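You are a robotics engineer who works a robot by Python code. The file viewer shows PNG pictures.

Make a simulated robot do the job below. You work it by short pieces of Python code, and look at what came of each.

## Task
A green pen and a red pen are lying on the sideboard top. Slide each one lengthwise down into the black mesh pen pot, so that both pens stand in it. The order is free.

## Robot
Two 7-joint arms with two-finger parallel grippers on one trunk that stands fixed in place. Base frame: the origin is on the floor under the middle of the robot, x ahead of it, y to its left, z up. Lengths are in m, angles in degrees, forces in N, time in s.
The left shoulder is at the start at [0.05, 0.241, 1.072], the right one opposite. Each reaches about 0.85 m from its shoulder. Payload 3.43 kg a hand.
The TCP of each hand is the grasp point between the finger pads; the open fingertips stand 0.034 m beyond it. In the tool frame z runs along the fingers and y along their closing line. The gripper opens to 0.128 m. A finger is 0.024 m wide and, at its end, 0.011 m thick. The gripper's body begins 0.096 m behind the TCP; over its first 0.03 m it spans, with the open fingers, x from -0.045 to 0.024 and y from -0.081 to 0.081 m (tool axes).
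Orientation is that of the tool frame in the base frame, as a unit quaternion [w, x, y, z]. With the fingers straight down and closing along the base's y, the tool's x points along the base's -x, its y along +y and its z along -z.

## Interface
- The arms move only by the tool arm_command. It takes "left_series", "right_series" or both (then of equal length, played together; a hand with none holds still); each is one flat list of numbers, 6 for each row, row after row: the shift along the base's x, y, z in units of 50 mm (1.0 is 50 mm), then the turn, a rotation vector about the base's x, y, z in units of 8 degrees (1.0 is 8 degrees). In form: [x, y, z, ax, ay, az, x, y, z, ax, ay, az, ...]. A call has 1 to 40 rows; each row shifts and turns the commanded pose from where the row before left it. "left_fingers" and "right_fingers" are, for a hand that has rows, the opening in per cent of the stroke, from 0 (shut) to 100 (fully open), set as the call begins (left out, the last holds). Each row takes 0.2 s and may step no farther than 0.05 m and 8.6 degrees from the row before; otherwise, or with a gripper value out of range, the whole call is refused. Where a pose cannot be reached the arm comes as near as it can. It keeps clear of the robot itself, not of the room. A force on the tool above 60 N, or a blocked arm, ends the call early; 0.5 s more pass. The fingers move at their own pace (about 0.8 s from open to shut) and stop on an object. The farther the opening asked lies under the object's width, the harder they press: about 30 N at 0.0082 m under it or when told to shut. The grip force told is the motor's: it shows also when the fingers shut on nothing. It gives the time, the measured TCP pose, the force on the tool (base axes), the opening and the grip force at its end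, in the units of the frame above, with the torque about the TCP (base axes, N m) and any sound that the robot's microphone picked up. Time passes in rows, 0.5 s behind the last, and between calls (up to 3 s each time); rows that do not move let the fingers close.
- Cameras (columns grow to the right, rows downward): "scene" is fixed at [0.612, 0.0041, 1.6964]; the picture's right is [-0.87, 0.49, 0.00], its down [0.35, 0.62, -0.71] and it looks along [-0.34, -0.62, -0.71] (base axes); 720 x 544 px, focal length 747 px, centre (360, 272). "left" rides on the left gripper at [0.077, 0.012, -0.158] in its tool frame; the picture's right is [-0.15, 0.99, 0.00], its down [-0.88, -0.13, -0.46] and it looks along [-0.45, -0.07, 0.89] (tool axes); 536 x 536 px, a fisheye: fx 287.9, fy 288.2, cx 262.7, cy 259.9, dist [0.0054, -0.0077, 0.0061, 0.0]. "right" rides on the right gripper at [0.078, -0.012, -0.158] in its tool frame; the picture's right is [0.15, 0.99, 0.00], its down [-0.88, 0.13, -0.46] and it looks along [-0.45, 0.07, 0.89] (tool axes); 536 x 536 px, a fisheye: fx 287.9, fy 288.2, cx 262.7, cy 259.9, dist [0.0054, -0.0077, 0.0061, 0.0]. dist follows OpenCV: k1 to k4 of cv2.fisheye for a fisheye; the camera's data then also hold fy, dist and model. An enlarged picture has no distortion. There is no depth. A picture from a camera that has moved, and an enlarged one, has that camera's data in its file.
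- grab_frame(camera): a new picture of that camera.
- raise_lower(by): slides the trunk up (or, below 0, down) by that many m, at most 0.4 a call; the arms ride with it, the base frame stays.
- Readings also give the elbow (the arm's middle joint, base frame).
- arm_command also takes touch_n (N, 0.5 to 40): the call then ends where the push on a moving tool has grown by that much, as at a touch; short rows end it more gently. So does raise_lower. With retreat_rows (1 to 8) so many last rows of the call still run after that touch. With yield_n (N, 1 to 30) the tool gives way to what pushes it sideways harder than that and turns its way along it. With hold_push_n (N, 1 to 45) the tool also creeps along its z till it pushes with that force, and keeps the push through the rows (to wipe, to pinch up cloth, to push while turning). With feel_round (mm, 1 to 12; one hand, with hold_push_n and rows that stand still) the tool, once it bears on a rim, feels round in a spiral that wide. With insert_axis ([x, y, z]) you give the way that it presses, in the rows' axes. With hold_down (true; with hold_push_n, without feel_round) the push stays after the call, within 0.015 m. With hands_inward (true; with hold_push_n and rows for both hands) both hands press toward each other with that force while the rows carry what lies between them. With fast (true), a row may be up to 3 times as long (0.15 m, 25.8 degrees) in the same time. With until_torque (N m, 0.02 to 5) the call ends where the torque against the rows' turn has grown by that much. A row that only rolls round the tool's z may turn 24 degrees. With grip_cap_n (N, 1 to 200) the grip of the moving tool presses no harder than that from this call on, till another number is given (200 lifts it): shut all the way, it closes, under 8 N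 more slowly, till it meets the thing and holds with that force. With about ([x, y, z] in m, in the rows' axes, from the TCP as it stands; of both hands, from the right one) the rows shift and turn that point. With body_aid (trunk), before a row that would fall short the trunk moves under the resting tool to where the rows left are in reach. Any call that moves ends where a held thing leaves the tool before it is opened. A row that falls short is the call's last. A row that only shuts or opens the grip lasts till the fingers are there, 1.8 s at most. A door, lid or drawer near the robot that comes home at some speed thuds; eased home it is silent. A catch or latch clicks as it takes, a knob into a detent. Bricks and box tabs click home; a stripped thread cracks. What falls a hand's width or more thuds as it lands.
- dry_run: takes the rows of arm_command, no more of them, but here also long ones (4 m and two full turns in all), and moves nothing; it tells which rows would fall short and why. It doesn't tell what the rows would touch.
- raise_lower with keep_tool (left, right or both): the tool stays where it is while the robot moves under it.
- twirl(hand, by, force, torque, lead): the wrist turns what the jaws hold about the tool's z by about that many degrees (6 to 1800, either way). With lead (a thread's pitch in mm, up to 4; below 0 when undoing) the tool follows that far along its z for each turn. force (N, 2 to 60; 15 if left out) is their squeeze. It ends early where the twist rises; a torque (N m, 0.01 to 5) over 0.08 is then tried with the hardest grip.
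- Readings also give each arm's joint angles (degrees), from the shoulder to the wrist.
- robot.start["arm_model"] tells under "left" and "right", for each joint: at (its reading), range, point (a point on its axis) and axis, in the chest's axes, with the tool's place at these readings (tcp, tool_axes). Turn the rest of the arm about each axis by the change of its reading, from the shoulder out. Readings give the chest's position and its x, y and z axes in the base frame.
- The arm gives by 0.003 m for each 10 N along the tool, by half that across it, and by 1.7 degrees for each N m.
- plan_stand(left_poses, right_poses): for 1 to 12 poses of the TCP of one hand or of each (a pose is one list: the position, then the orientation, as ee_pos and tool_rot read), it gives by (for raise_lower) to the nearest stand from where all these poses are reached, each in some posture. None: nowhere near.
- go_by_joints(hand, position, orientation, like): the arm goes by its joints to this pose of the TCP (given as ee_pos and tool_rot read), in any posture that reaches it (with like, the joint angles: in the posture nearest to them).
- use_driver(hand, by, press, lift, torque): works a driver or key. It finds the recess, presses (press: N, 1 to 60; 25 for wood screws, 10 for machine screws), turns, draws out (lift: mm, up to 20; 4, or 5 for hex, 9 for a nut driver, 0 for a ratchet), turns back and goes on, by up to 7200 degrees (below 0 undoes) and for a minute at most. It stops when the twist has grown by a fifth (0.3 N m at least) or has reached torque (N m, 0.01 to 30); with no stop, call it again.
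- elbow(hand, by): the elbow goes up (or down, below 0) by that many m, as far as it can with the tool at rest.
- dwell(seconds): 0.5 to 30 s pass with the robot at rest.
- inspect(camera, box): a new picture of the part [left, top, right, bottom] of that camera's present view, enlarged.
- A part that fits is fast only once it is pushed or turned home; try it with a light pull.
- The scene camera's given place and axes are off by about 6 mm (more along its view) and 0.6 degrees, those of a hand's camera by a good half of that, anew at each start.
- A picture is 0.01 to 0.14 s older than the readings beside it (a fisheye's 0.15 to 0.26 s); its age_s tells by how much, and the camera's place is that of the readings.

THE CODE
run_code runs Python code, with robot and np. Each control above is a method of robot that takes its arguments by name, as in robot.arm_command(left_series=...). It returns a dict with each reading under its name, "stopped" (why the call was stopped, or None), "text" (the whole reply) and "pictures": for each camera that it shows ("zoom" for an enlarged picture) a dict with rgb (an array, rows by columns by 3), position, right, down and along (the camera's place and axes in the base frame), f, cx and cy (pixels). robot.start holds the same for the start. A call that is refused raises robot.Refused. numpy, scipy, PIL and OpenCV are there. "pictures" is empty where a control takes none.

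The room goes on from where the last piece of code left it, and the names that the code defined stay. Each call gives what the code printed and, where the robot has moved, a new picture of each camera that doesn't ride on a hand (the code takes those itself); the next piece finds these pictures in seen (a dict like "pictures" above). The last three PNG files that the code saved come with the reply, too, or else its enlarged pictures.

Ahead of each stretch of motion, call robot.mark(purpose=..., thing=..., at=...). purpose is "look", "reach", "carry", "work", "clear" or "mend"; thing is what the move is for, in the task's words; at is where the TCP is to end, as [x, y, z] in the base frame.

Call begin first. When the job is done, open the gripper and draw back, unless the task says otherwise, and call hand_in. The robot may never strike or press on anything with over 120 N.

Request:
begin()

```text
The code runs in /workdir/runs/start0.
time: 0.0
left_ee_pos: [0.4405, -0.0174, 1.0409]
left_tool_rot: [0.0, 0.0, 1.0, 0.0]
left_ft_force: [-0.6, 0.7, -0.1]
left_wrist_torque: [-0.01, -0.01, 0.02]
left_width: 0.1279
left_gripper_force: 0.1
left_joint angles: [110.8, 5.4, -80.1, 74.1, 107.5, -106.4, 73.2]
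left_elbow: [0.3399, 0.2485, 1.1859]
right_ee_pos: [0.3261, -0.4043, 1.0945]
right_tool_rot: [-0.001, 0.0, 1.0, 0.0]
right_ft_force: [-0.1, 0.5, 0.3]
right_wrist_torque: [-0.01, 0.0, 0.03]
right_width: 0.1281
right_gripper_force: 0.1
right_joint angles: [3.7, 120.4, 22.9, 103.1, -52.9, 105.7, -156.3]
right_elbow: [0.0575, -0.5046, 1.2374]
trunk travel left (down, up): [-0.243, 0.158]
chest position: [-0.0004, -0.0003, 1.0715]
chest axes: [[1.0, 0.0, 0.0], [0.0, 1.0, 0.0], [0.0, 0.0, 1.0]]
at 0 s; pictures: scene
```

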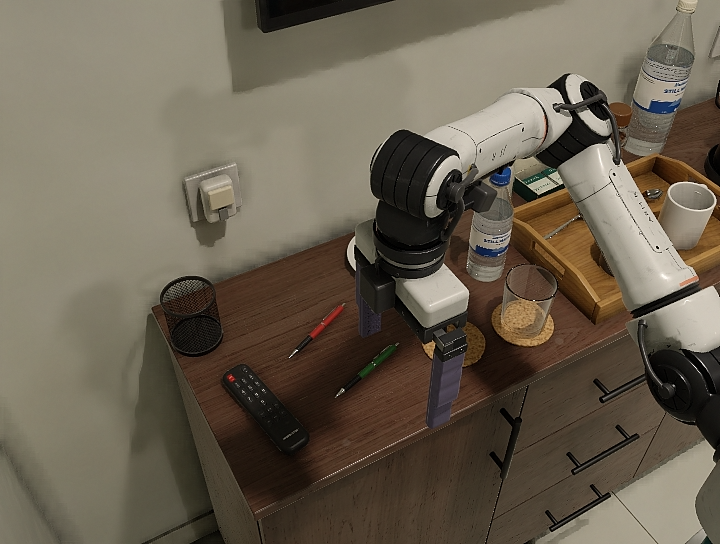

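```python
from PIL import Image
print(robot.start.keys())
print(robot.start['arm_model'])
p=robot.start['pictures']['scene']
print({k:v for k,v in p.items() if k!='rgb'})
r=robot.grab_frame(camera='right'); R0=r['pictures']['right']; Image.fromarray(R0['rgb']).resize((1072,1072),Image.LANCZOS).save('r0.png')
print({k:v for k,v in R0.items() if k!='rgb'})
r=robot.grab_frame(camera='left'); L0=r['pictures']['left']; Image.fromarray(L0['rgb']).save('l0.png')
z=robot.inspect(camera='scene',box=[140,250,420,460]); Z0=z['pictures']['zoom']; Image.fromarray(Z0['rgb']).save('z0.png')
print({k:v for k,v in Z0.items() if k!='rgb'},Z0['rgb'].shape)
```

```text
dict_keys(['stopped', 'text', 'time', 'left_ee_pos', 'left_tool_rot', 'left_ft_force', 'left_wrist_torque', 'left_width', 'left_gripper_force', 'left_joint angles', 'left_elbow', 'right_ee_pos', 'right_tool_rot', 'right_ft_force', 'right_wrist_torque', 'right_width', 'right_gripper_force', 'right_joint angles', 'right_elbow', 'trunk travel left (down, up)', 'chest position', 'chest axes', 'pictures', 'arm_model'])
{'left': {'at': [110.85, 5.41, -80.09, 74.14, 107.49, -106.45, 73.18], 'range': [[-66.0, 170.0], [-23.0, 147.0], [-147.0, 147.0], [2.0, 144.0], [-164.0, 164.0], [-115.0, 115.0], [-172.0, 172.0]], 'point': [[0.05, 0.1768, 0.0], [0.05, 0.2412, 0.0], [0.1365, 0.2499, 0.033], [0.3389, 0.2507, 0.1137], [0.3834, 0.1698, 0.1467], [0.4403, -0.0174, 0.2045], [0.4403, -0.0174, 0.1495]], 'axis': [[0.0, -1.0, 0.0], [-0.3559, 0.0, 0.9345], [-0.9304, -0.0942, -0.3543], [0.3658, -0.1713, -0.9148], [-0.2788, 0.9176, -0.2833], [-0.9569, -0.2906, 0.0003], [0.0003, 0.0003, 1.0]], 'slides': [False, False, False, False, False, False, False], 'tcp': [0.4402, -0.0174, -0.0315], 'tool_axes': [[-1.0, -0.0013, 0.0003], [-0.0013, 1.0, -0.0003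], [-0.0003, -0.0003, -1.0]]}, 'right': {'at': [3.69, 120.4, 22.95, 103.06, -52.86, 105.67, -156.34], 'range': [[-66.0, 170.0], [-23.0, 147.0], [-147.0, 147.0], [2.0, 144.0], [-164.0, 164.0], [-115.0, 115.0], [-172.0, 172.0]], 'point': [[0.05, -0.1767, 0.0], [0.05, -0.2411, 0.0], [0.047, -0.3214, 0.047], [0.0579, -0.5046, 0.1644], [0.1459, -0.4834, 0.202], [0.3257, -0.4044, 0.2572], [0.3257, -0.4044, 0.2022]], 'axis': [[0.0, -1.0, 0.0], [-0.9979, 0.0, -0.0643], [-0.0325, -0.8626, 0.5049], [-0.4402, 0.4659, 0.7676], [0.8815, 0.387, 0.2706], [-0.4021, 0.9156, 0.0002], [0.0003, 0.0004, -1.0]], 'slides': [False, False, False, False, False, False, False], 'tcp': [0.3258, -0.4043, 0.0212], 'tool_axes': [[-1.0, -0.0009, -0.0003], [-0.0009, 1.0, 0.0004], [0.0003, 0.0004, -1.0]]}}
{'position': array([0.612 , 0.0041, 1.6964]), 'right': array([-0.8731,  0.4876,  0.    ]), 'down': array([ 0.3457,  0.619 , -0.7053]), 'along': array([-0.3439, -0.6158, -0.7089]), 'f': 747.3, 'cx': 360.0, 'cy': 272.0, 'age_s': 0.024}
{'position': array([ 0.2484, -0.4146,  1.2516]), 'right': array([-1.463e-01,  9.892e-01,  4.000e-04]), 'down': array([0.8808, 0.1302, 0.4553]), 'along': array([ 0.4503,  0.0671, -0.8903]), 'f': 287.9, 'cx': 262.7, 'cy': 259.9, 'fy': 288.2, 'dist': array([ 0.0054, -0.0077,  0.0061,  0.    ]), 'model': 'fisheye', 'age_s': 0.24}
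{'position': array([0.612 , 0.0041, 1.6964]), 'right': array([-0.8731,  0.4876,  0.    ]), 'down': array([ 0.3457,  0.619 , -0.7053]), 'along': array([-0.3439, -0.6158, -0.7089]), 'f': 1921.7, 'cx': 565.7, 'cy': 58.6, 'age_s': 0.024} (544, 720, 3)
at 0 s; pictures: r0.png, l0.png, z0.png
```

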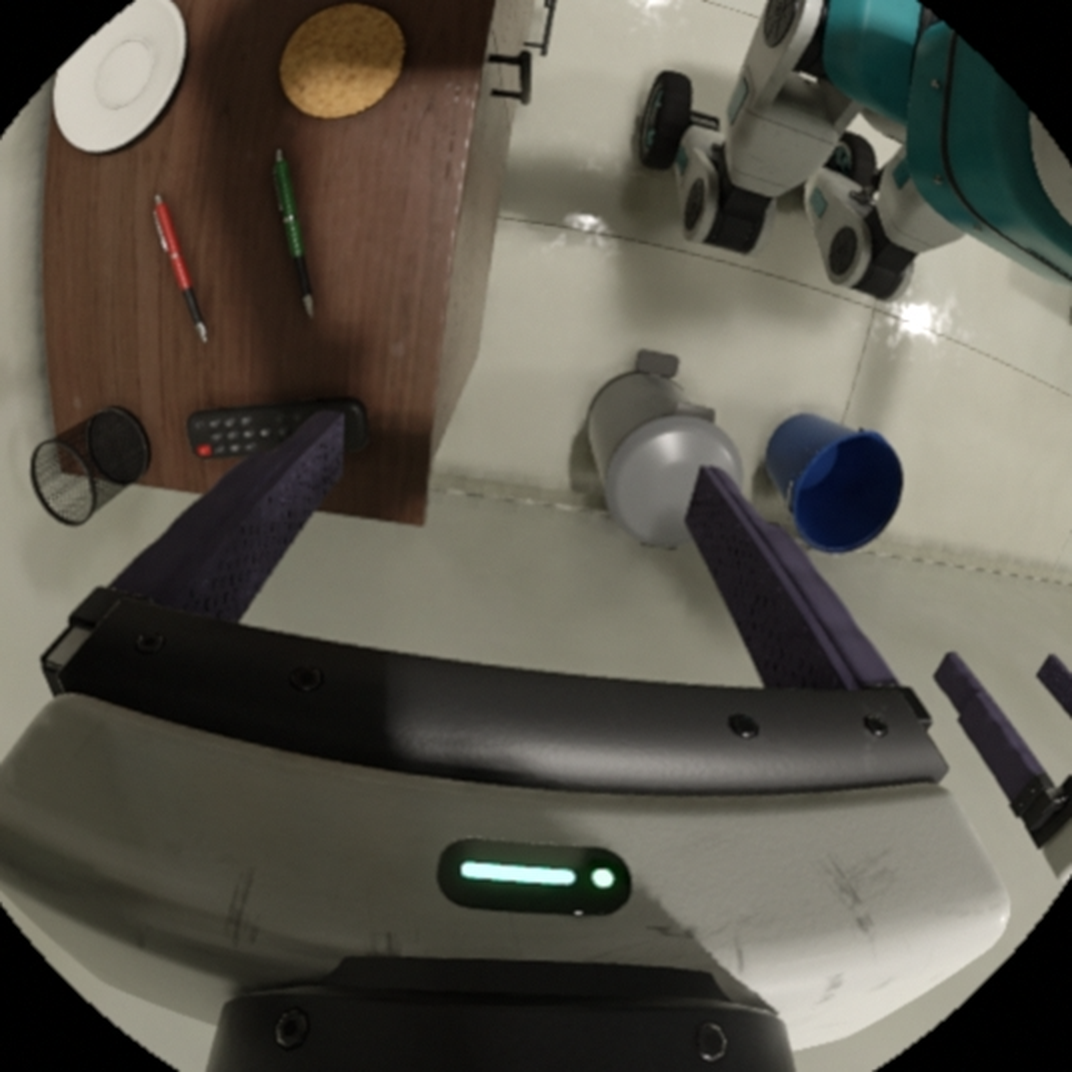

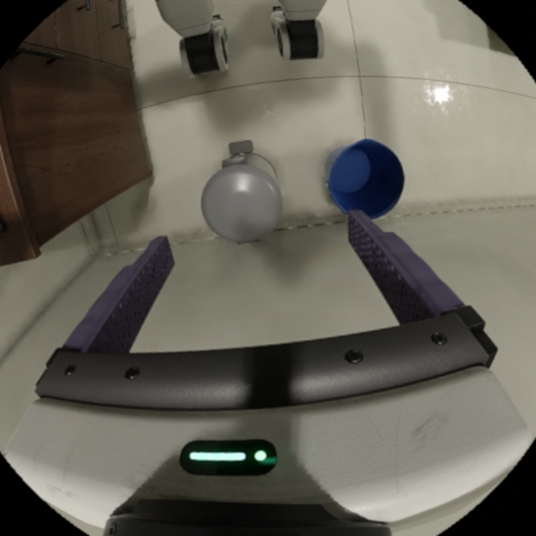

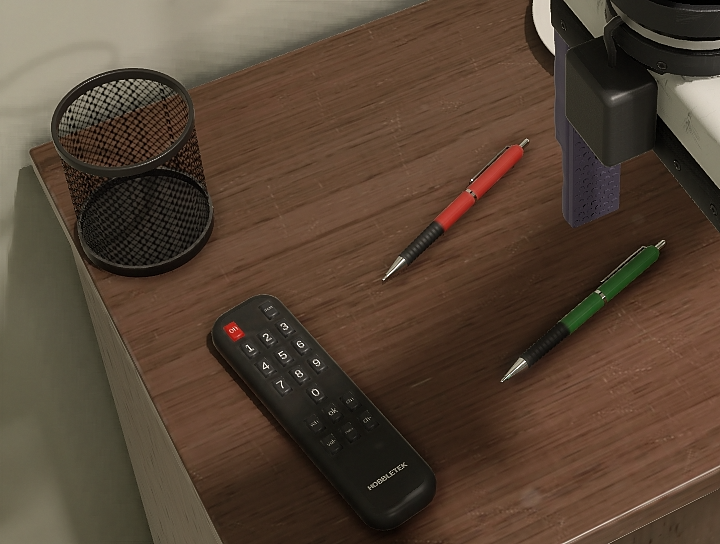

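```python
def zoom(cam,box,name):
    z=robot.inspect(camera=cam,box=box)['pictures']['zoom']; Image.fromarray(z['rgb']).save(name); print(name,{k:v for k,v in z.items() if k!='rgb'},z['rgb'].shape); return z
ZR1=zoom('right',[60,65,180,185],'zr1.png')
ZR2=zoom('right',[5,185,95,275],'zr2.png')
ZS1=zoom('scene',[275,290,415,410],'zs1.png')
```

```text
zr1.png {'position': array([ 0.2484, -0.4146,  1.2516]), 'right': array([-1.463e-01,  9.892e-01,  4.000e-04]), 'down': array([0.8808, 0.1302, 0.4553]), 'along': array([ 0.4503,  0.0671, -0.8903]), 'f': 708.2, 'cx': 749.8, 'cy': 724.8, 'age_s': 0.24} (536, 536, 3)
zr2.png {'position': array([ 0.2484, -0.4146,  1.2516]), 'right': array([-1.463e-01,  9.892e-01,  4.000e-04]), 'down': array([0.8808, 0.1302, 0.4553]), 'along': array([ 0.4503,  0.0671, -0.8903]), 'f': 854.1, 'cx': 1098.4, 'cy': 396.1, 'age_s': 0.24} (536, 536, 3)
zs1.png {'position': array([0.612 , 0.0041, 1.6964]), 'right': array([-0.8731,  0.4876,  0.    ]), 'down': array([ 0.3457,  0.619 , -0.7053]), 'along': array([-0.3439, -0.6158, -0.7089]), 'f': 3387.8, 'cx': 428.0, 'cy': -81.6, 'age_s': 0.024} (544, 720, 3)
at 0 s; pictures: zr1.png, zr2.png, zs1.png
```

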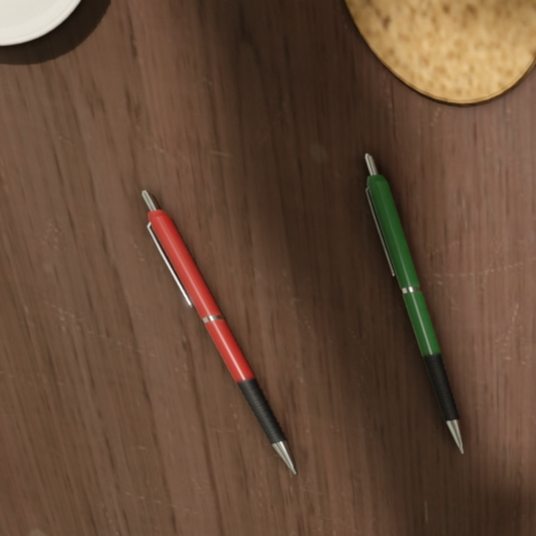

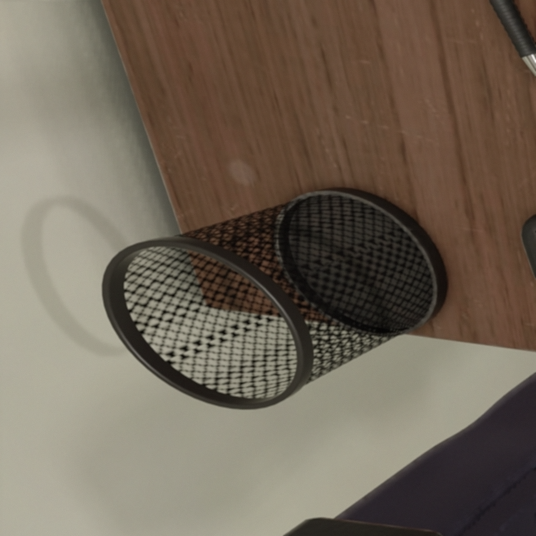

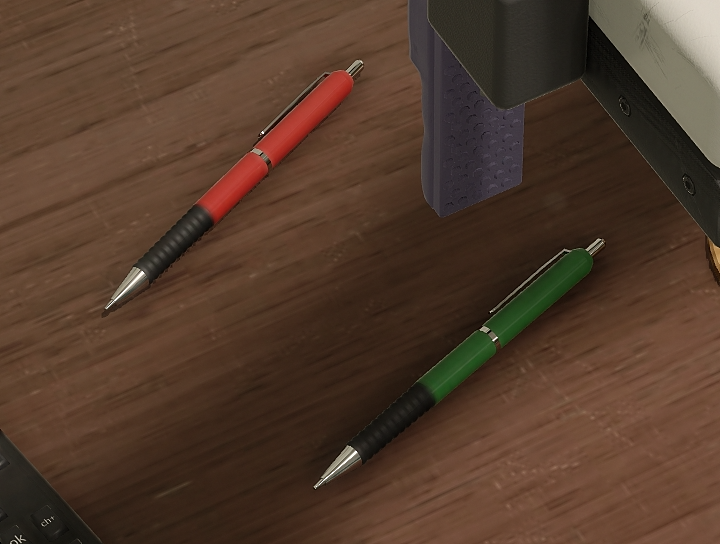

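```python
import cv2
def ray(p,u,v):
    if p.get('model')=='fisheye':
        K=np.array([[p['f'],0,p['cx']],[0,p['fy'],p['cy']],[0,0,1.]])
        x,y=cv2.fisheye.undistortPoints(np.array([[[u,v]]],float),K,np.array(p['dist'],float))[0,0]
    else: x,y=(u-p['cx'])/p['f'],(v-p['cy'])/p['f']
    d=np.array(p['right'])*x+np.array(p['down'])*y+np.array(p['along']); return np.array(p['position']),d/np.linalg.norm(d)
def tri(*rs):
    A=np.zeros((3,3));b=np.zeros(3)
    for o,d in rs:
        M=np.eye(3)-np.outer(d,d);A+=M;b+=M@o
    X=np.linalg.solve(A,b);return X,[round(float(np.linalg.norm(np.cross(X-o,d))),4) for o,d in rs]
def onz(p,u,v,z):
    o,d=ray(p,u,v);return o+d*(z-o[2])/d[2]
def proj(p,X):
    X=np.atleast_2d(X)-np.array(p['position']);c=np.stack([X@p['right'],X@p['down'],X@p['along']],1)
    if p.get('model')=='fisheye':
        K=np.array([[p['f'],0,p['cx']],[0,p['fy'],p['cy']],[0,0,1.]])
        return cv2.fisheye.distortPoints((c[:,:2]/c[:,2:])[None],K,np.array(p['dist'],float))[0]
    return np.stack([p['cx']+p['f']*c[:,0]/c[:,2],p['cy']+p['f']*c[:,1]/c[:,2]],1)
np.set_printoptions(precision=4,suppress=True)
P={}
for n,a,b in [('rtip',(296,474),(106,309)),('rtop',(144,191),(361,62)),('rmid',(212,319),(262,157)),('gtip',(462,454),(315,488)),('gtop',(367,153),(603,240)),('gmid',(411,290),(490,336))]:
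    P[n],e=tri(ray(ZR1,*a),ray(ZS1,*b));print(n,P[n],e)
print(np.linalg.norm(P['rtip']-P['rtop']),np.linalg.norm(P['gtip']-P['gtop']))
ZS2=zoom('scene',[130,265,260,365],'zs2.png')
ZS3=zoom('scene',[340,270,510,440],'zs3.png')
```

```text
rtip [ 0.3534 -0.6915  0.7707] [0.003, 0.003]
rtop [ 0.2118 -0.7685  0.7486] [0.0031, 0.0031]
rmid [ 0.2716 -0.733   0.7631] [0.003, 0.003]
gtip [ 0.3257 -0.5868  0.7721] [0.0011, 0.0011]
gtop [ 0.1763 -0.6447  0.7484] [0.0011, 0.0011]
gmid [ 0.24   -0.6176  0.7635] [0.0003, 0.0003]
0.162715763340081 0.1619649313509036
zs2.png {'position': array([0.612 , 0.0041, 1.6964]), 'right': array([-0.8731,  0.4876,  0.    ]), 'down': array([ 0.3457,  0.619 , -0.7053]), 'along': array([-0.3439, -0.6158, -0.7089]), 'f': 4065.4, 'cx': 1257.6, 'cy': 38.1, 'age_s': 0.024} (544, 720, 3)
zs3.png {'position': array([0.612 , 0.0041, 1.6964]), 'right': array([-0.8731,  0.4876,  0.    ]), 'down': array([ 0.3457,  0.619 , -0.7053]), 'along': array([-0.3439, -0.6158, -0.7089]), 'f': 2391.4, 'cx': 152.0, 'cy': 6.4, 'age_s': 0.024} (544, 720, 3)
at 0 s; pictures: zs2.png, zs3.png
```

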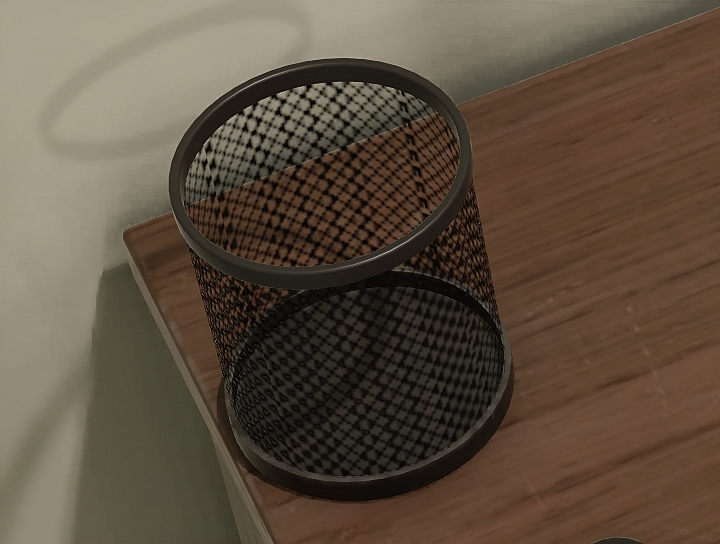

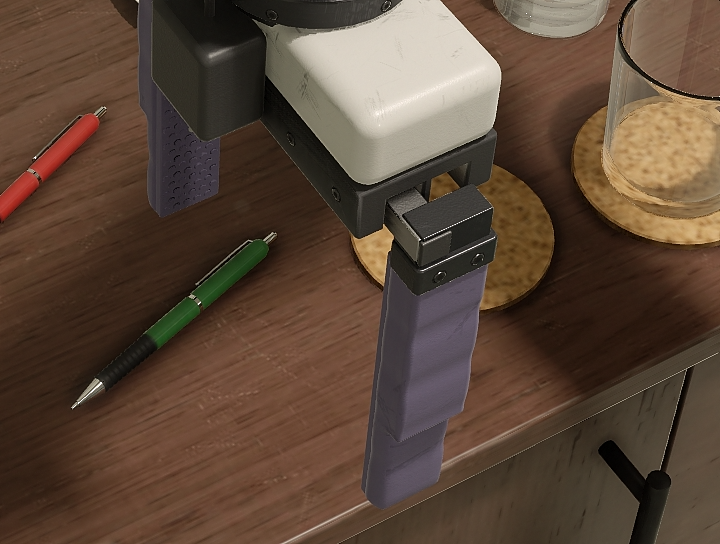

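```python
from scipy.spatial.transform import Rotation as Rot
from scipy.optimize import least_squares
def Rq(q): return Rot.from_quat([q[1],q[2],q[3],q[0]])
def qR(R): q=R.as_quat(); return [float(q[3]),float(q[0]),float(q[1]),float(q[2])]
tcp0=np.array(robot.start['right_ee_pos']);Rt0=Rq(robot.start['right_tool_rot'])
for loc in [(-0.012,-0.064,0.034),(0.012,-0.064,0.034),(-0.012,0.064,0.034),(-0.012,0.075,0.034),(0.012,0.075,0.034),(0.012,0.064,0.034)]:
    X=tcp0+Rt0.apply(loc);print(loc,proj(ZS3,X),proj(R0,X)*2)
S0=robot.start['pictures']['scene']
def ortho(p,z,x0=-0.15,x1=0.6,y0=-0.98,y1=-0.35,res=0.0007):
    xs=np.arange(x1,x0,-res);ys=np.arange(y0,y1,res)
    X,Y=np.meshgrid(xs,ys);uv=proj(p,np.stack([X.ravel(),Y.ravel(),np.full(X.size,z)],1)).astype(np.float32).reshape(X.shape+(2,))
    return cv2.remap(p['rgb'],uv[...,0],uv[...,1],cv2.INTER_CUBIC)
Image.fromarray(ortho(S0,0.76)).save('o1.png');Image.fromarray(ortho(R0,0.76)).save('o2.png')
for n,a in [('rtip',(296,474)),('rtop',(144,191)),('gtip',(462,454)),('gtop',(367,153))]:
    X=onz(ZR1,*a,0.76);print(n,X,proj(R0,X)*2)
```

```text
(-0.012, -0.064, 0.034) [[177.3443 182.0251]] [[347.0338 479.2409]]
(0.012, -0.064, 0.034) [[236.4595 156.715 ]] [[348.6471 417.8616]]
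(-0.012, 0.064, 0.034) [[377.1205 450.5723]] [[682.5701 523.9819]]
(-0.012, 0.075, 0.034) [[396.2472 476.2833]] [[708.6003 527.619 ]]
(0.012, 0.075, 0.034) [[459.6611 444.9287]] [[725.9044 471.2149]]
(0.012, 0.064, 0.034) [[440.1784 419.7713]] [[699.0507 466.6466]]
rtip [ 0.3569 -0.701   0.76  ] [[206.5184 343.2962]]
rtop [ 0.2132 -0.7641  0.76  ] [[157.0544 194.7898]]
gtip [ 0.3283 -0.5922  0.76  ] [[311.7938 318.5054]]
gtop [ 0.1774 -0.6384  0.76  ] [[278.0075 149.7683]]
at 0 s; pictures: o1.png, o2.png
```

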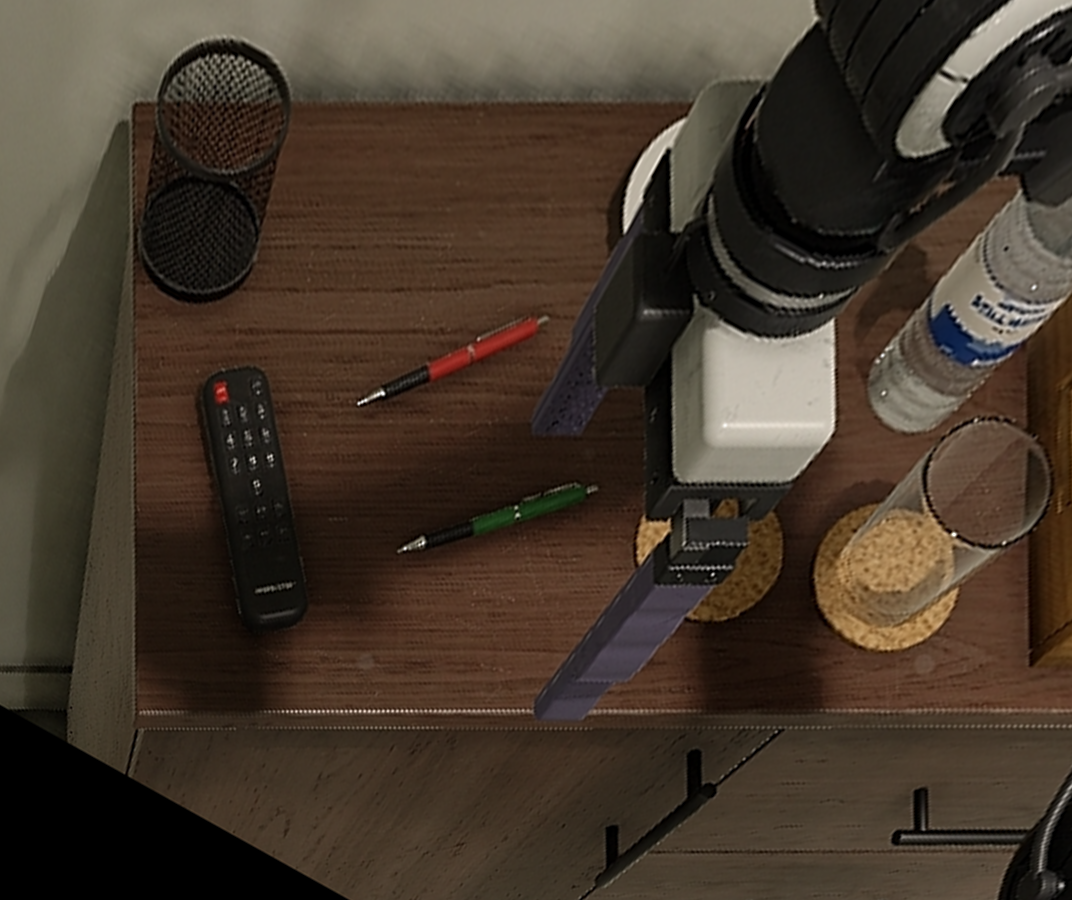

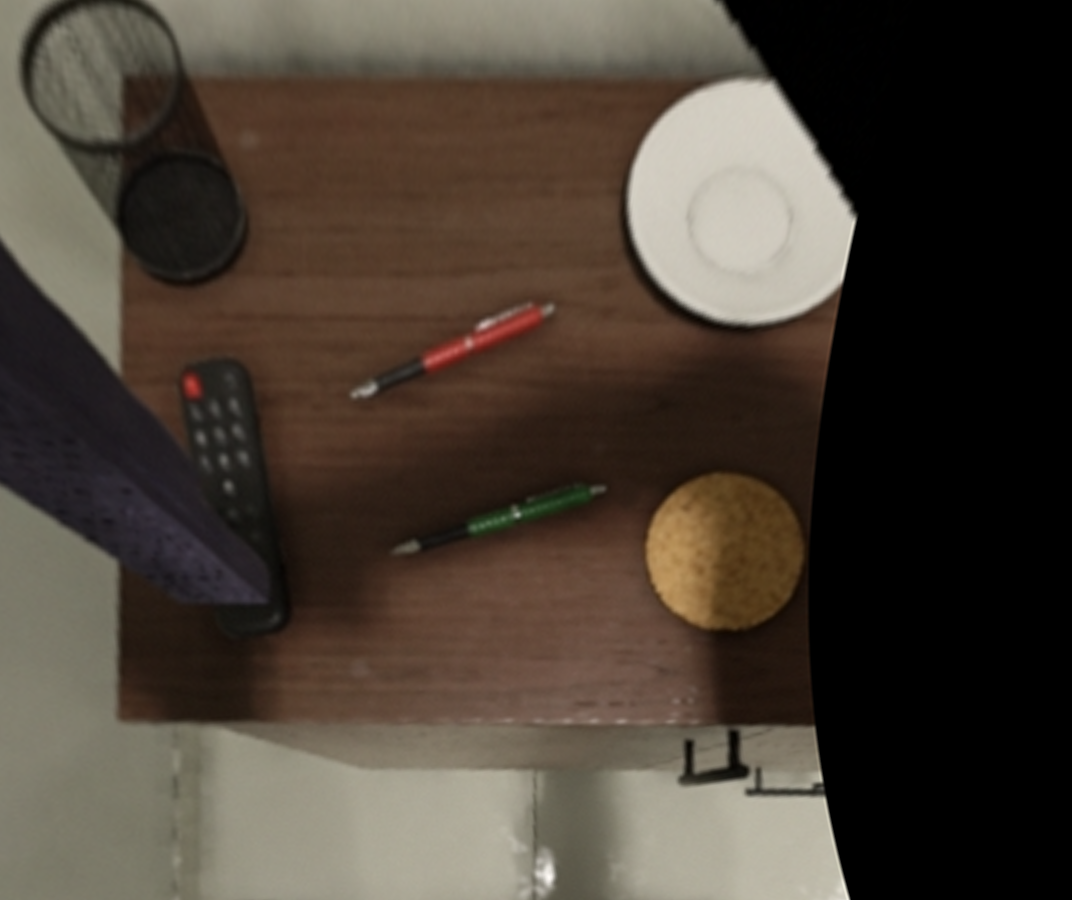

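```python
def o2X(u,v,z=0.76): return np.array([0.6-u*0.0007,-0.98+v*0.0007,z])
def adj(p,e,Rtool=None):
    q=dict(p); t=np.array(e[:3]); w=np.array(e[3:6])
    if Rtool is not None: t=Rtool.apply(t); w=Rtool.apply(w)
    R=Rot.from_rotvec(w); q['position']=np.array(p['position'])+t
    for k in('right','down','along'): q[k]=R.apply(np.array(p[k]))
    return q
obs=[] # name, dz, (picR,uv),(picS,uv)
for n,a,b in [('rtip',(296,474),(106,309)),('rtop',(144,191),(361,62)),('rmid',(212,319),(262,157)),('gtip',(462,454),(315,488)),('gtop',(367,153),(603,240)),('gmid',(411,290),(490,336))]:
    obs.append((n,0.006,(ZR1,a),(ZS1,b),1))
for n,a,b,dz in [('cfar',(123,76),(133,103),0),('cnear',(118,720),(136,711),0),('coaster',(725,551),(709,548),0.004),('stain',(359,667),(365,661),0),('redbtn',(192,385),(221,391),0.02)]:
    obs.append((n,dz,(R0,proj(R0,o2X(*a))[0]),(S0,proj(S0,o2X(*b))[0]),0.5))
fing=[((-0.012,-0.064,0.034),(161,218)),((0.012,-0.064,0.034),(219,193)),((-0.012,0.064,0.034),(363,492)),((-0.012,0.075,0.034),(381,513)),((0.012,0.075,0.034),(441,483))]
def res(x):
    r=list(x[:3]/0.006)+list(x[3:6]/np.radians(0.6))+list(x[6:9]/0.003)+list(x[9:12]/np.radians(0.35))
    for n,dz,(pr,a),(ps,b),w in obs:
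        A=onz(adj(pr,x[6:12],Rt0),*a,x[12]+dz);B=onz(adj(ps,x[:6]),*b,x[12]+dz); r+=list((A-B)[:2]/0.0007*w)
    for loc,uv in fing: r+=list((proj(adj(ZS3,x[:6]),tcp0+Rt0.apply(loc))[0]-uv)/6)
    return np.array(r)
x0=np.zeros(13);x0[12]=0.8
s=least_squares(res,x0,x_scale=0.01);xb=s.x;print(xb,np.degrees(xb[3:6]),np.degrees(xb[9:12]),s.fun.round(1),np.sqrt(np.diag(np.linalg.inv(s.jac.T@s.jac))))
for n,dz,(pr,a),(ps,b),w in obs:
    P[n]=onz(adj(ps,xb[:6]),*b,xb[12]+dz);print(n,P[n])
print(np.linalg.norm(P['rtip']-P['rtop']),np.linalg.norm(P['gtip']-P['gtop']))
zt=xb[12]
print('pot rim',tri(ray(adj(ZS2,xb[:6]),321,169),ray(adj(ZR2,xb[6:12],Rt0),207,323)))
print('pot base',onz(adj(ZS2,xb[:6]),368,385,zt+0.003),onz(adj(ZR2,xb[6:12],Rt0),362,261,zt+0.003))
print('bottle',onz(adj(S0,xb[:6]),485,270,zt),'glass',onz(adj(S0,xb[:6]),523,322,zt))
```

```text
[-0.0029 -0.0037  0.0026 -0.0068  0.0061 -0.0074  0.0003  0.0002 -0.0003
  0.0018 -0.0057 -0.0028  0.8049] [-0.3871  0.3495 -0.4224] [ 0.103  -0.3294 -0.1623] [-0.5 -0.6  0.4 -0.6  0.6 -0.7  0.1  0.1 -0.1  0.3 -0.9 -0.5  0.5 -0.2
 -0.5 -0.   1.8  0.5  0.8 -1.1 -1.2 -0.1  1.   1.1 -1.1 -0.2 -0.8  0.7
 -1.2  0.  -0.6 -0.1 -1.2 -0.5 -0.1  0.1  0.1 -0.1 -0.3 -0.5 -0.1  0.3
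  0.5 -0.1] [0.0038 0.0038 0.0049 0.0043 0.0045 0.0047 0.0022 0.0023 0.0025 0.0041
 0.0045 0.0049 0.005 ]
rtip [ 0.3486 -0.6723  0.8109]
rtop [ 0.2202 -0.729   0.8109]
rmid [ 0.2719 -0.7064  0.8109]
gtip [ 0.3222 -0.5738  0.8109]
gtop [ 0.1883 -0.616   0.8109]
gmid [ 0.2427 -0.5992  0.8109]
cfar [ 0.496  -0.8823  0.8049]
cnear [ 0.4974 -0.4714  0.8049]
coaster [ 0.1124 -0.5774  0.8089]
stain [ 0.343  -0.5045  0.8049]
redbtn [ 0.4422 -0.6718  0.8249]
0.14035631692306855 0.14040000716953588
pot rim (array([ 0.4529, -0.787 ,  0.8977]), [0.001, 0.001])
pot base [ 0.4539 -0.7859  0.8079] [ 0.4541 -0.788   0.8079]
bottle [-0.0281 -0.6852  0.8049] glass [-0.0101 -0.5593  0.8049]
at 0 s; pictures: none, as the robot has not moved
```

```python
from scipy.spatial.transform import Slerp
DOWN=np.array([0,0,-1.])
def unit(v): return np.array(v)/np.linalg.norm(v)
def grasp_pose(tip,top,s,tilt,zt,clear=0.0015):
    d=unit((tip-top)*[1,1,0]);t=np.radians(tilt)
    z=DOWN*np.cos(t)+d*np.sin(t);y=np.cross(DOWN,-d);x=np.cross(y,z)
    R=Rot.from_matrix(np.stack([x,y,z],1))
    g=tip-d*s; e=np.array([g[0],g[1],zt+clear+0.012*np.sin(t)])
    return e-0.034*z,R
def rel_R(head,pitch):
    h=np.array([np.cos(np.radians(head)),np.sin(np.radians(head)),0]);t=np.radians(pitch)
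    z=h*np.cos(t)+DOWN*np.sin(t);y=np.cross(h,-DOWN);x=np.cross(y,z)
    return Rot.from_matrix(np.stack([x,y,z],1))
def rows(poses,p0,R0_):
    out=[]
    for p,R in poses:
        out+=list((p-p0)/0.05)+list(np.degrees((R*R0_.inv()).as_rotvec())/8);p0,R0_=p,R
    return [float(v) for v in out]
pot=np.array([0.454,-0.787,0.90])
for nm in 'gr':
  pg,Rg=grasp_pose(P[nm+'tip'],P[nm+'top'],0.112,8,zt)
  print(nm,pg,qR(Rg))
  for head in(-70,-90,-105,-120):
    Rr=rel_R(head,14);pr=np.array([pot[0],pot[1],0.925])-Rr.apply([0,0,0.031])
    poses=[(pg+[0,0,0.08],Rg),(pg,Rg),(pg+[0,0,0.06],Rg),(pr+[0,0,0.125],Rr),(pr,Rr)]
    print(head,np.degrees((Rr*Rg.inv()).magnitude()),robot.dry_run(right_series=rows(poses,tcp0,Rt0))['text'])
```

```text
g [ 0.2109 -0.6089  0.8418] [0.06894654685028642, -0.15157310276843733, 0.9859815560586993, 0.010599023852982895]
-70 118.16591071344492 right hand would fall short: row 1, 2, 3, 4, 5 (row 1: joint 6, 7 at its end (1 is at the shoulder); short by 0.164 m and 11.0 degrees; another posture of the arm reaches the last pose; with body_aid the robot looks for a place from which the rows are in reach)
-90 106.37117108848821 right hand would fall short: row 1, 2, 3, 4, 5 (row 1: joint 6, 7 at its end (1 is at the shoulder); short by 0.164 m and 11.0 degrees; another posture of the arm reaches the last pose; with body_aid the robot looks for a place from which the rows are in reach)
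-105 98.69498115218879 right hand would fall short: row 1, 2, 3, 4, 5 (row 1: joint 6, 7 at its end (1 is at the shoulder); short by 0.164 m and 11.0 degrees; another posture of the arm reaches the last pose; with body_aid the robot looks for a place from which the rows are in reach)
-120 92.33257732871456 right hand would fall short: row 1, 2, 3, 4, 5 (row 1: joint 6, 7 at its end (1 is at the shoulder); short by 0.164 m and 11.0 degrees; no clear posture reaches the last pose from here; it does with the tool turned by [-2.0, -3.0, 15.0] degrees about the base axes; with body_aid the robot looks for a place from which the rows are in reach)
r [ 0.2418 -0.7195  0.8418] [0.06825181201102846, -0.20607641477715047, 0.9760463849855605, 0.01441026670211465]
-70 114.2495812775466 right hand would fall short: row 1, 2, 3, 4, 5 (row 1: joint 6, 7 at its end (1 is at the shoulder); short by 0.261 m and 18.0 degrees; another posture of the arm reaches the last pose; with body_aid the robot looks for a place from which the rows are in reach)
-90 102.97256239693505 right hand would fall short: row 1, 2, 3, 4, 5 (row 1: joint 6, 7 at its end (1 is at the shoulder); short by 0.261 m and 18.0 degrees; another posture of the arm reaches the last pose; with body_aid the robot looks for a place from which the rows are in reach)
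-105 95.81718553309106 right hand would fall short: row 1, 2, 3, 4, 5 (row 1: joint 6, 7 at its end (1 is at the shoulder); short by 0.261 m and 18.0 degrees; another posture of the arm reaches the last pose; with body_aid the robot looks for a place from which the rows are in reach)
-120 90.10486704588592 right hand would fall short: row 1, 2, 3, 4, 5 (row 1: joint 6, 7 at its end (1 is at the shoulder); short by 0.261 m and 18.0 degrees; no clear posture reaches the last pose from here; it does with the tool turned by [-2.0, -3.0, 15.0] degrees about the base axes; with body_aid the robot looks for a place from which the rows are in reach)
at 0 s; pictures: scene
```

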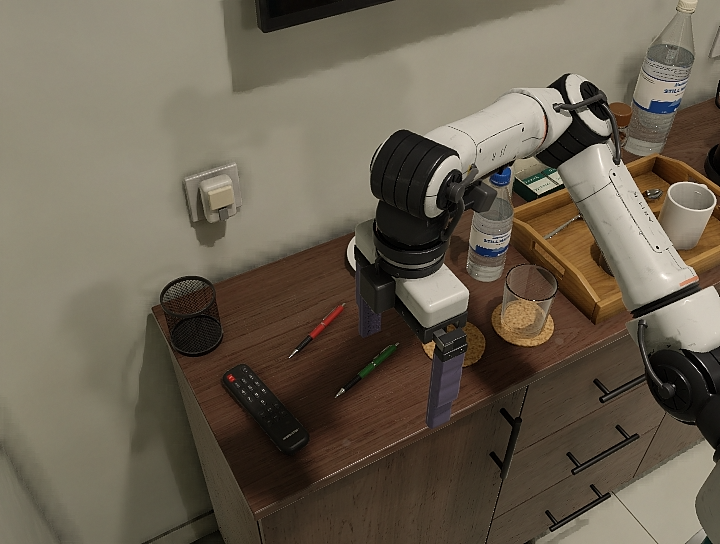

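```python
FL=Rot.from_rotvec([0,0,np.pi])
def seg(p0,R0_,p1,R1,n):
    rv=(R1*R0_.inv()).as_rotvec()
    return [(p0+(p1-p0)*t,Rot.from_rotvec(rv*t)*R0_) for t in np.linspace(0,1,n+1)[1:]]
for nm in 'gr':
  pg,Rg=grasp_pose(P[nm+'tip'],P[nm+'top'],0.112,12,zt);Rg=Rg*FL
  print(nm,pg,qR(Rg),np.degrees((Rg*Rt0.inv()).as_rotvec()))
  for head in(-70,-80,-90,-100,-110):
    Rr=rel_R(head,20)*FL;pr=np.array([pot[0],pot[1],0.925])-Rr.apply([0,0,0.031])
    poses=seg(tcp0,Rt0,pg+[0,0,0.08],Rg,4)+[(pg,Rg),(pg+[0,0,0.06],Rg)]+seg(pg+[0,0,0.06],Rg,pr+[0,0,0.125],Rr,4)+[(pr,Rr)]
    d=robot.dry_run(right_series=rows(poses,tcp0,Rt0))
    print(head,np.degrees((Rr*Rg.inv()).magnitude()),d['text'])
print(d.keys())
```

```text
g [ 0.2087 -0.6096  0.8422] [-0.01588239221428261, 0.9829747229506279, 0.15111086793159212, 0.10331480654121596] [  16.8341    2.5879 -161.7212]
-70 117.09491575647662 every row is in reach
-80 110.87150578556887 every row is in reach
-90 105.03051900538394 every row is in reach
-100 99.64783352961544 every row is in reach
-110 94.80908707115618 right hand would fall short: row 11 (row 11: joint 1, 2 at its end (1 is at the shoulder); short by 0.028 m and 0.0 degrees; another posture of the arm reaches the last pose; with body_aid the robot looks for a place from which the rows are in reach)
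r [ 0.2396 -0.7204  0.8422] [-0.021593451514970476, 0.9730698500114995, 0.20544796753801403, 0.10227376244554516] [  16.177     3.4155 -155.409 ]
-70 113.0932399748159 every row is in reach
-80 107.10498888927063 every row is in reach
-90 101.54629248559755 every row is in reach
-100 96.49934240074765 every row is in reach
-110 92.05521827281335 right hand would fall short: row 11 (row 11: joint 1 at its end (1 is at the shoulder); short by 0.029 m and 0.0 degrees; another posture of the arm reaches the last pose; with body_aid the robot looks for a place from which the rows are in reach)
dict_keys(['stopped', 'text', 'right hand would fall short', 'pictures'])
at 0 s; pictures: scene
```

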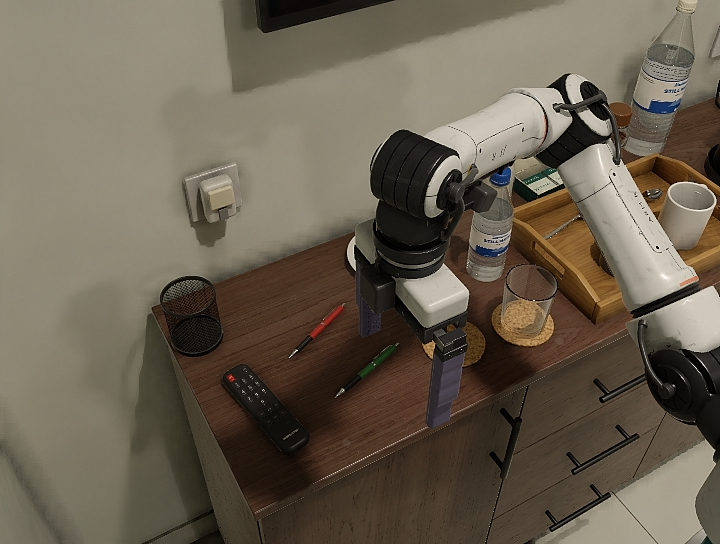

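```python
def prof(n,ramp=3):
    v=np.array([min(1,(i+0.7)/ramp,(n-i-0.3)/ramp) for i in range(n)]);return np.cumsum(v)/v.sum()
def line(p0,R0_,p1,R1,dp=0.03,da=8.0,ramp=3):
    rv=(R1*R0_.inv()).as_rotvec()
    for n in range(2,41):
        t=prof(n,ramp);m=np.diff(np.r_[0,t]).max()
        if m*np.linalg.norm(p1-p0)<=dp and m*np.degrees(np.linalg.norm(rv))<=da:break
    return [(p0+(p1-p0)*u,Rot.from_rotvec(rv*u)*R0_) for u in t]
cur=[tcp0.copy(),Rt0]
def go(poses,**kw):
    global last
    r=robot.arm_command(right_series=rows(poses,*cur),**kw);last=r
    if r['stopped']: cur[:]=[np.array(r['right_ee_pos']),Rq(r['right_tool_rot'])]
    else: cur[:]=list(poses[-1])
    print('\n'.join(l for l in r['text'].split('\n') if not l.startswith(('left','chest axes'))))
    print('err',np.array(r['right_ee_pos'])-poses[-1][0],np.degrees((Rq(r['right_tool_rot'])*poses[-1][1].inv()).as_rotvec()))
    return r
def hand(name):
    p=robot.grab_frame(camera='right')['pictures']['right'];Image.fromarray(p['rgb']).resize((1072,1072),Image.LANCZOS).save(name);return p
pg,Rg=grasp_pose(P['gtip'],P['gtop'],0.112,12,zt);Rg=Rg*FL
ph=pg+[0,0,0.06]
robot.mark(purpose='reach',thing='green pen',at=list(map(float,pg)))
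go(line(*cur,ph,Rg),right_fingers=35)
R1=hand('r1.png');Rt1=Rq(last['right_tool_rot']);tcp1=np.array(last['right_ee_pos'])
print(proj(R1,P['gtip']),proj(R1,P['gtop']),proj(R1,P['rtip']),proj(R1,P['rtop']))
```

```text
time: 5.0
right_ee_pos: [0.2076, -0.6095, 0.9012]
right_tool_rot: [-0.016, 0.983, 0.151, 0.105]
right_ft_force: [-0.4, 0.3, 0.1]
right_wrist_torque: [0.02, 0.02, 0.01]
right_width: 0.0452
right_gripper_force: 0.1
right_joint angles: [41.9, 134.6, -67.1, 104.8, -51.6, 61.0, -49.9]
right_elbow: [-0.0837, -0.4746, 1.2297]
right joints allow a turn about the tool's z of: [250.0, -130.0]
trunk travel left (down, up): [-0.243, 0.158]
chest position: [-0.0004, -0.0003, 1.0715]
err [-0.0011  0.0001 -0.001 ] [ 0.0437 -0.1872 -0.0146]
[[277.2246 102.9531]] [[255.2314 252.7282]] [[381.0592 130.5991]] [[370.2268 271.7484]]
at 5 s; pictures: scene, r1.png
```

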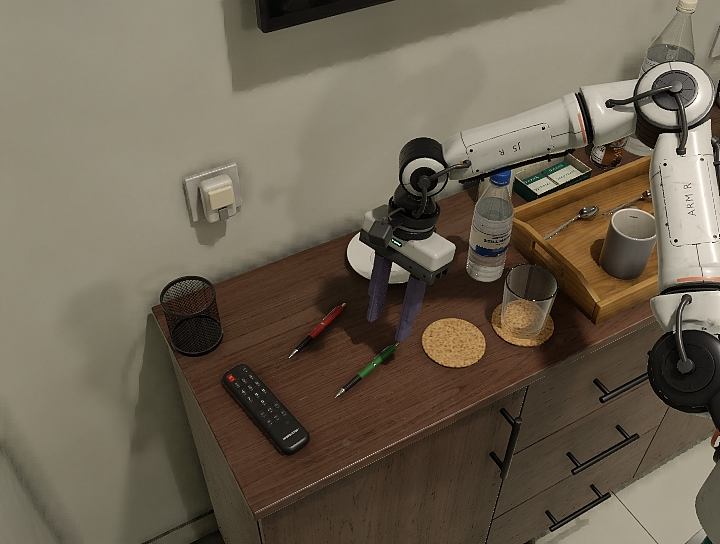

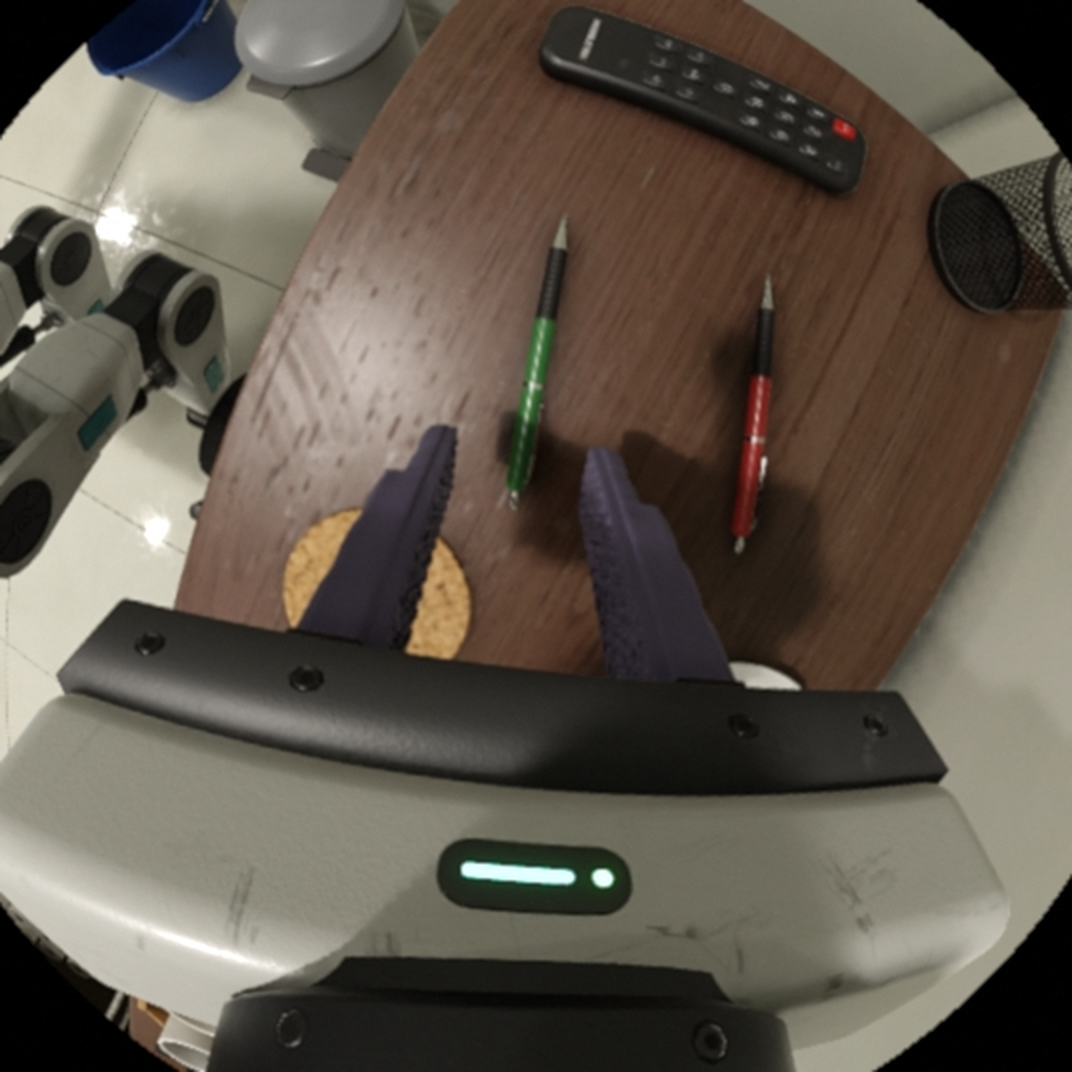

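```python
ZR3=zoom('right',[215,95,405,285],'zr3.png')
ZR4=zoom('right',[205,165,325,285],'zr4.png')
ZS4=zoom('scene',[320,270,450,400],'zs4.png')
```

```text
zr3.png {'position': array([ 0.2452, -0.5874,  1.072 ]), 'right': array([ 0.4332, -0.9007,  0.0309]), 'down': array([-0.8734, -0.4111,  0.2609]), 'along': array([-0.2223, -0.14  , -0.9648]), 'f': 664.3, 'cx': 126.1, 'cy': 472.6, 'age_s': 0.241} (536, 536, 3)
zr4.png {'position': array([ 0.2452, -0.5874,  1.072 ]), 'right': array([ 0.4332, -0.9007,  0.0309]), 'down': array([-0.8734, -0.4111,  0.2609]), 'along': array([-0.2223, -0.14  , -0.9648]), 'f': 1220.2, 'cx': 257.1, 'cy': 425.5, 'age_s': 0.241} (536, 536, 3)
zs4.png {'position': array([0.612 , 0.0041, 1.6964]), 'right': array([-0.8731,  0.4876,  0.    ]), 'down': array([ 0.3457,  0.619 , -0.7053]), 'along': array([-0.3439, -0.6158, -0.7089]), 'f': 3127.2, 'cx': 255.4, 'cy': 8.4, 'age_s': 0.025} (544, 720, 3)
at 5 s; pictures: zr3.png, zr4.png, zs4.png
```

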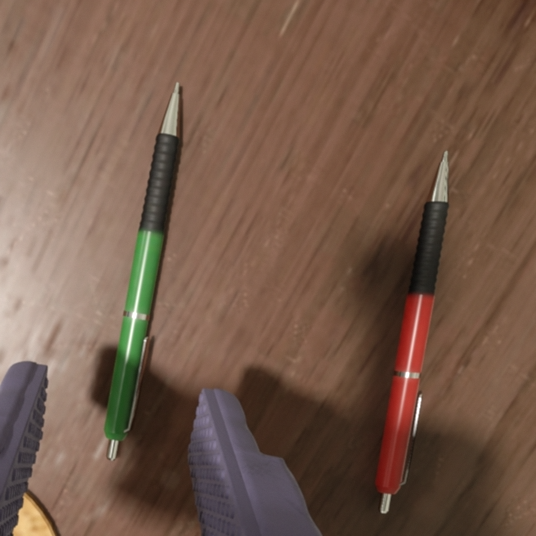

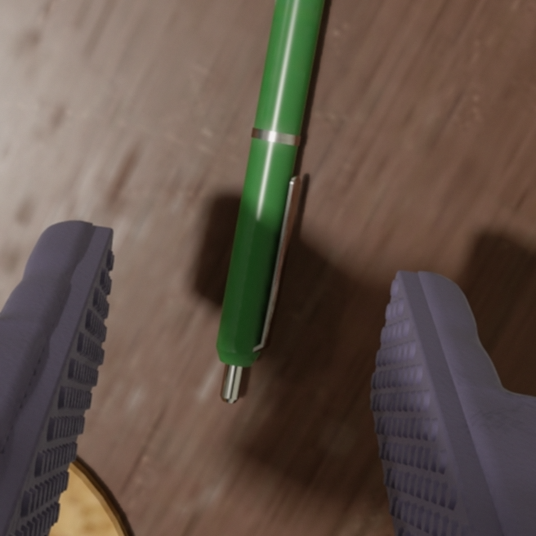

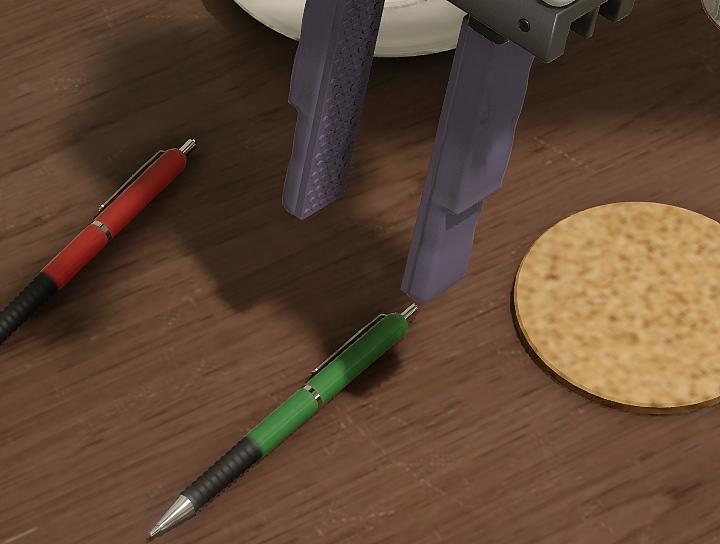

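```python
o3={'gtip':(178,83),'gtop':(111.5,459),'gmid':(136,315.5),'rtip':(447,151),'rtop':(384,513),'rmid':(406,375)}
fing2=[((0.012,-0.0226,0.034),(401,289)),((0.012,0.0226,0.034),(303,220))]
def res2(x):
    r=list(res(x))
    for n,dz,(pr,a),(ps,b),w in obs:
        B=onz(adj(ps,x[:6]),*b,x[12]+dz)
        if n in o3: r+=list((onz(adj(ZR3,x[6:12],Rt1),*o3[n],x[12]+dz)+np.r_[x[13:15],0]-B)[:2]/0.0005)
        if n=='redbtn': r+=list((onz(adj(R1,x[6:12],Rt1),422,64.5,x[12]+dz)+np.r_[x[13:15],0]-B)[:2]/0.003)
    for loc,uv in fing2: r+=list((proj(adj(ZS4,x[:6]),tcp1+Rt1.apply(loc))[0]-uv)/5)
    r+=list(x[13:15]/0.001)
    return np.array(r)
s=least_squares(res2,np.r_[xb,0,0],x_scale=0.01);xc=s.x;print(xc,np.degrees(xc[3:6]),np.degrees(xc[9:12]),s.fun.round(1),np.sqrt(np.diag(np.linalg.inv(s.jac.T@s.jac))))
zt=xc[12]
for n,dz,(pr,a),(ps,b),w in obs:
    P[n]=onz(adj(ps,xc[:6]),*b,zt+dz);print(n,P[n], onz(adj(ZR3,xc[6:12],Rt1),*o3[n],zt+dz) if n in o3 else '')
print('pot rim',tri(ray(adj(ZS2,xc[:6]),321,169),ray(adj(ZR2,xc[6:12],Rt0),207,323)))
print('pot base',onz(adj(ZS2,xc[:6]),368,385,zt+0.003),onz(adj(ZR2,xc[6:12],Rt0),362,261,zt+0.003))
for loc,_ in fing2: print(proj(adj(ZR4,xc[6:12],Rt1),tcp1+Rt1.apply(loc)),proj(ZR4,tcp1+Rt1.apply(loc)))
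```

```text
[-0.0029 -0.0032  0.0065 -0.0076 -0.     -0.0131  0.0054 -0.0006  0.0011
  0.0029 -0.0138 -0.0064  0.8013 -0.0001  0.0002] [-0.433  -0.0025 -0.7517] [ 0.1657 -0.791  -0.3684] [-0.5 -0.5  1.1 -0.7 -0.  -1.3  1.8 -0.2  0.4  0.5 -2.3 -1.1  1.1  0.6
  0.4 -0.8  2.5  0.3 -0.1 -0.6 -1.9 -1.5  0.2  0.4  1.4  0.9 -1.4  2.4
 -1.8 -1.3 -1.5  0.3 -0.5  0.5  0.   0.1  0.1 -0.1  0.1 -0.9  0.3 -0.1
  0.8 -0.5 -1.5 -2.6 -3.8 -0.3 -0.1  2.2  1.2 -3.   0.8  1.6  3.6  2.
 -1.2 -0.1 -0.1  0.3  0.1  0.8 -0.1  0.2] [0.0028 0.0028 0.0042 0.0026 0.0027 0.0037 0.0013 0.0012 0.0016 0.0024
 0.0033 0.0042 0.0018 0.0009 0.001 ]
rtip [ 0.3483 -0.6759  0.8073] [ 0.3477 -0.6774  0.8073]
rtop [ 0.219  -0.7317  0.8073] [ 0.2173 -0.732   0.8073]
rmid [ 0.2711 -0.7095  0.8073] [ 0.2712 -0.7085  0.8073]
gtip [ 0.3225 -0.5764  0.8073] [ 0.3232 -0.5781  0.8073]
gtop [ 0.1877 -0.6175  0.8073] [ 0.1883 -0.6169  0.8073]
gmid [ 0.2424 -0.6012  0.8073] [ 0.2444 -0.6004  0.8073]
cfar [ 0.4955 -0.8893  0.8013] 
cnear [ 0.4993 -0.4747  0.8013] 
coaster [ 0.1119 -0.5779  0.8053] 
stain [ 0.3438 -0.5067  0.8013] 
redbtn [ 0.4424 -0.6764  0.8213] 
pot rim (array([ 0.4527, -0.7892,  0.8975]), [0.0005, 0.0005])
pot base [ 0.4537 -0.7916  0.8043] [ 0.456  -0.7924  0.8043]
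[[123.9121 248.176 ]] [[121.0172 231.8308]]
[[393.3403 287.9054]] [[392.3784 270.1309]]
at 5 s; pictures: none, as the robot has not moved
```

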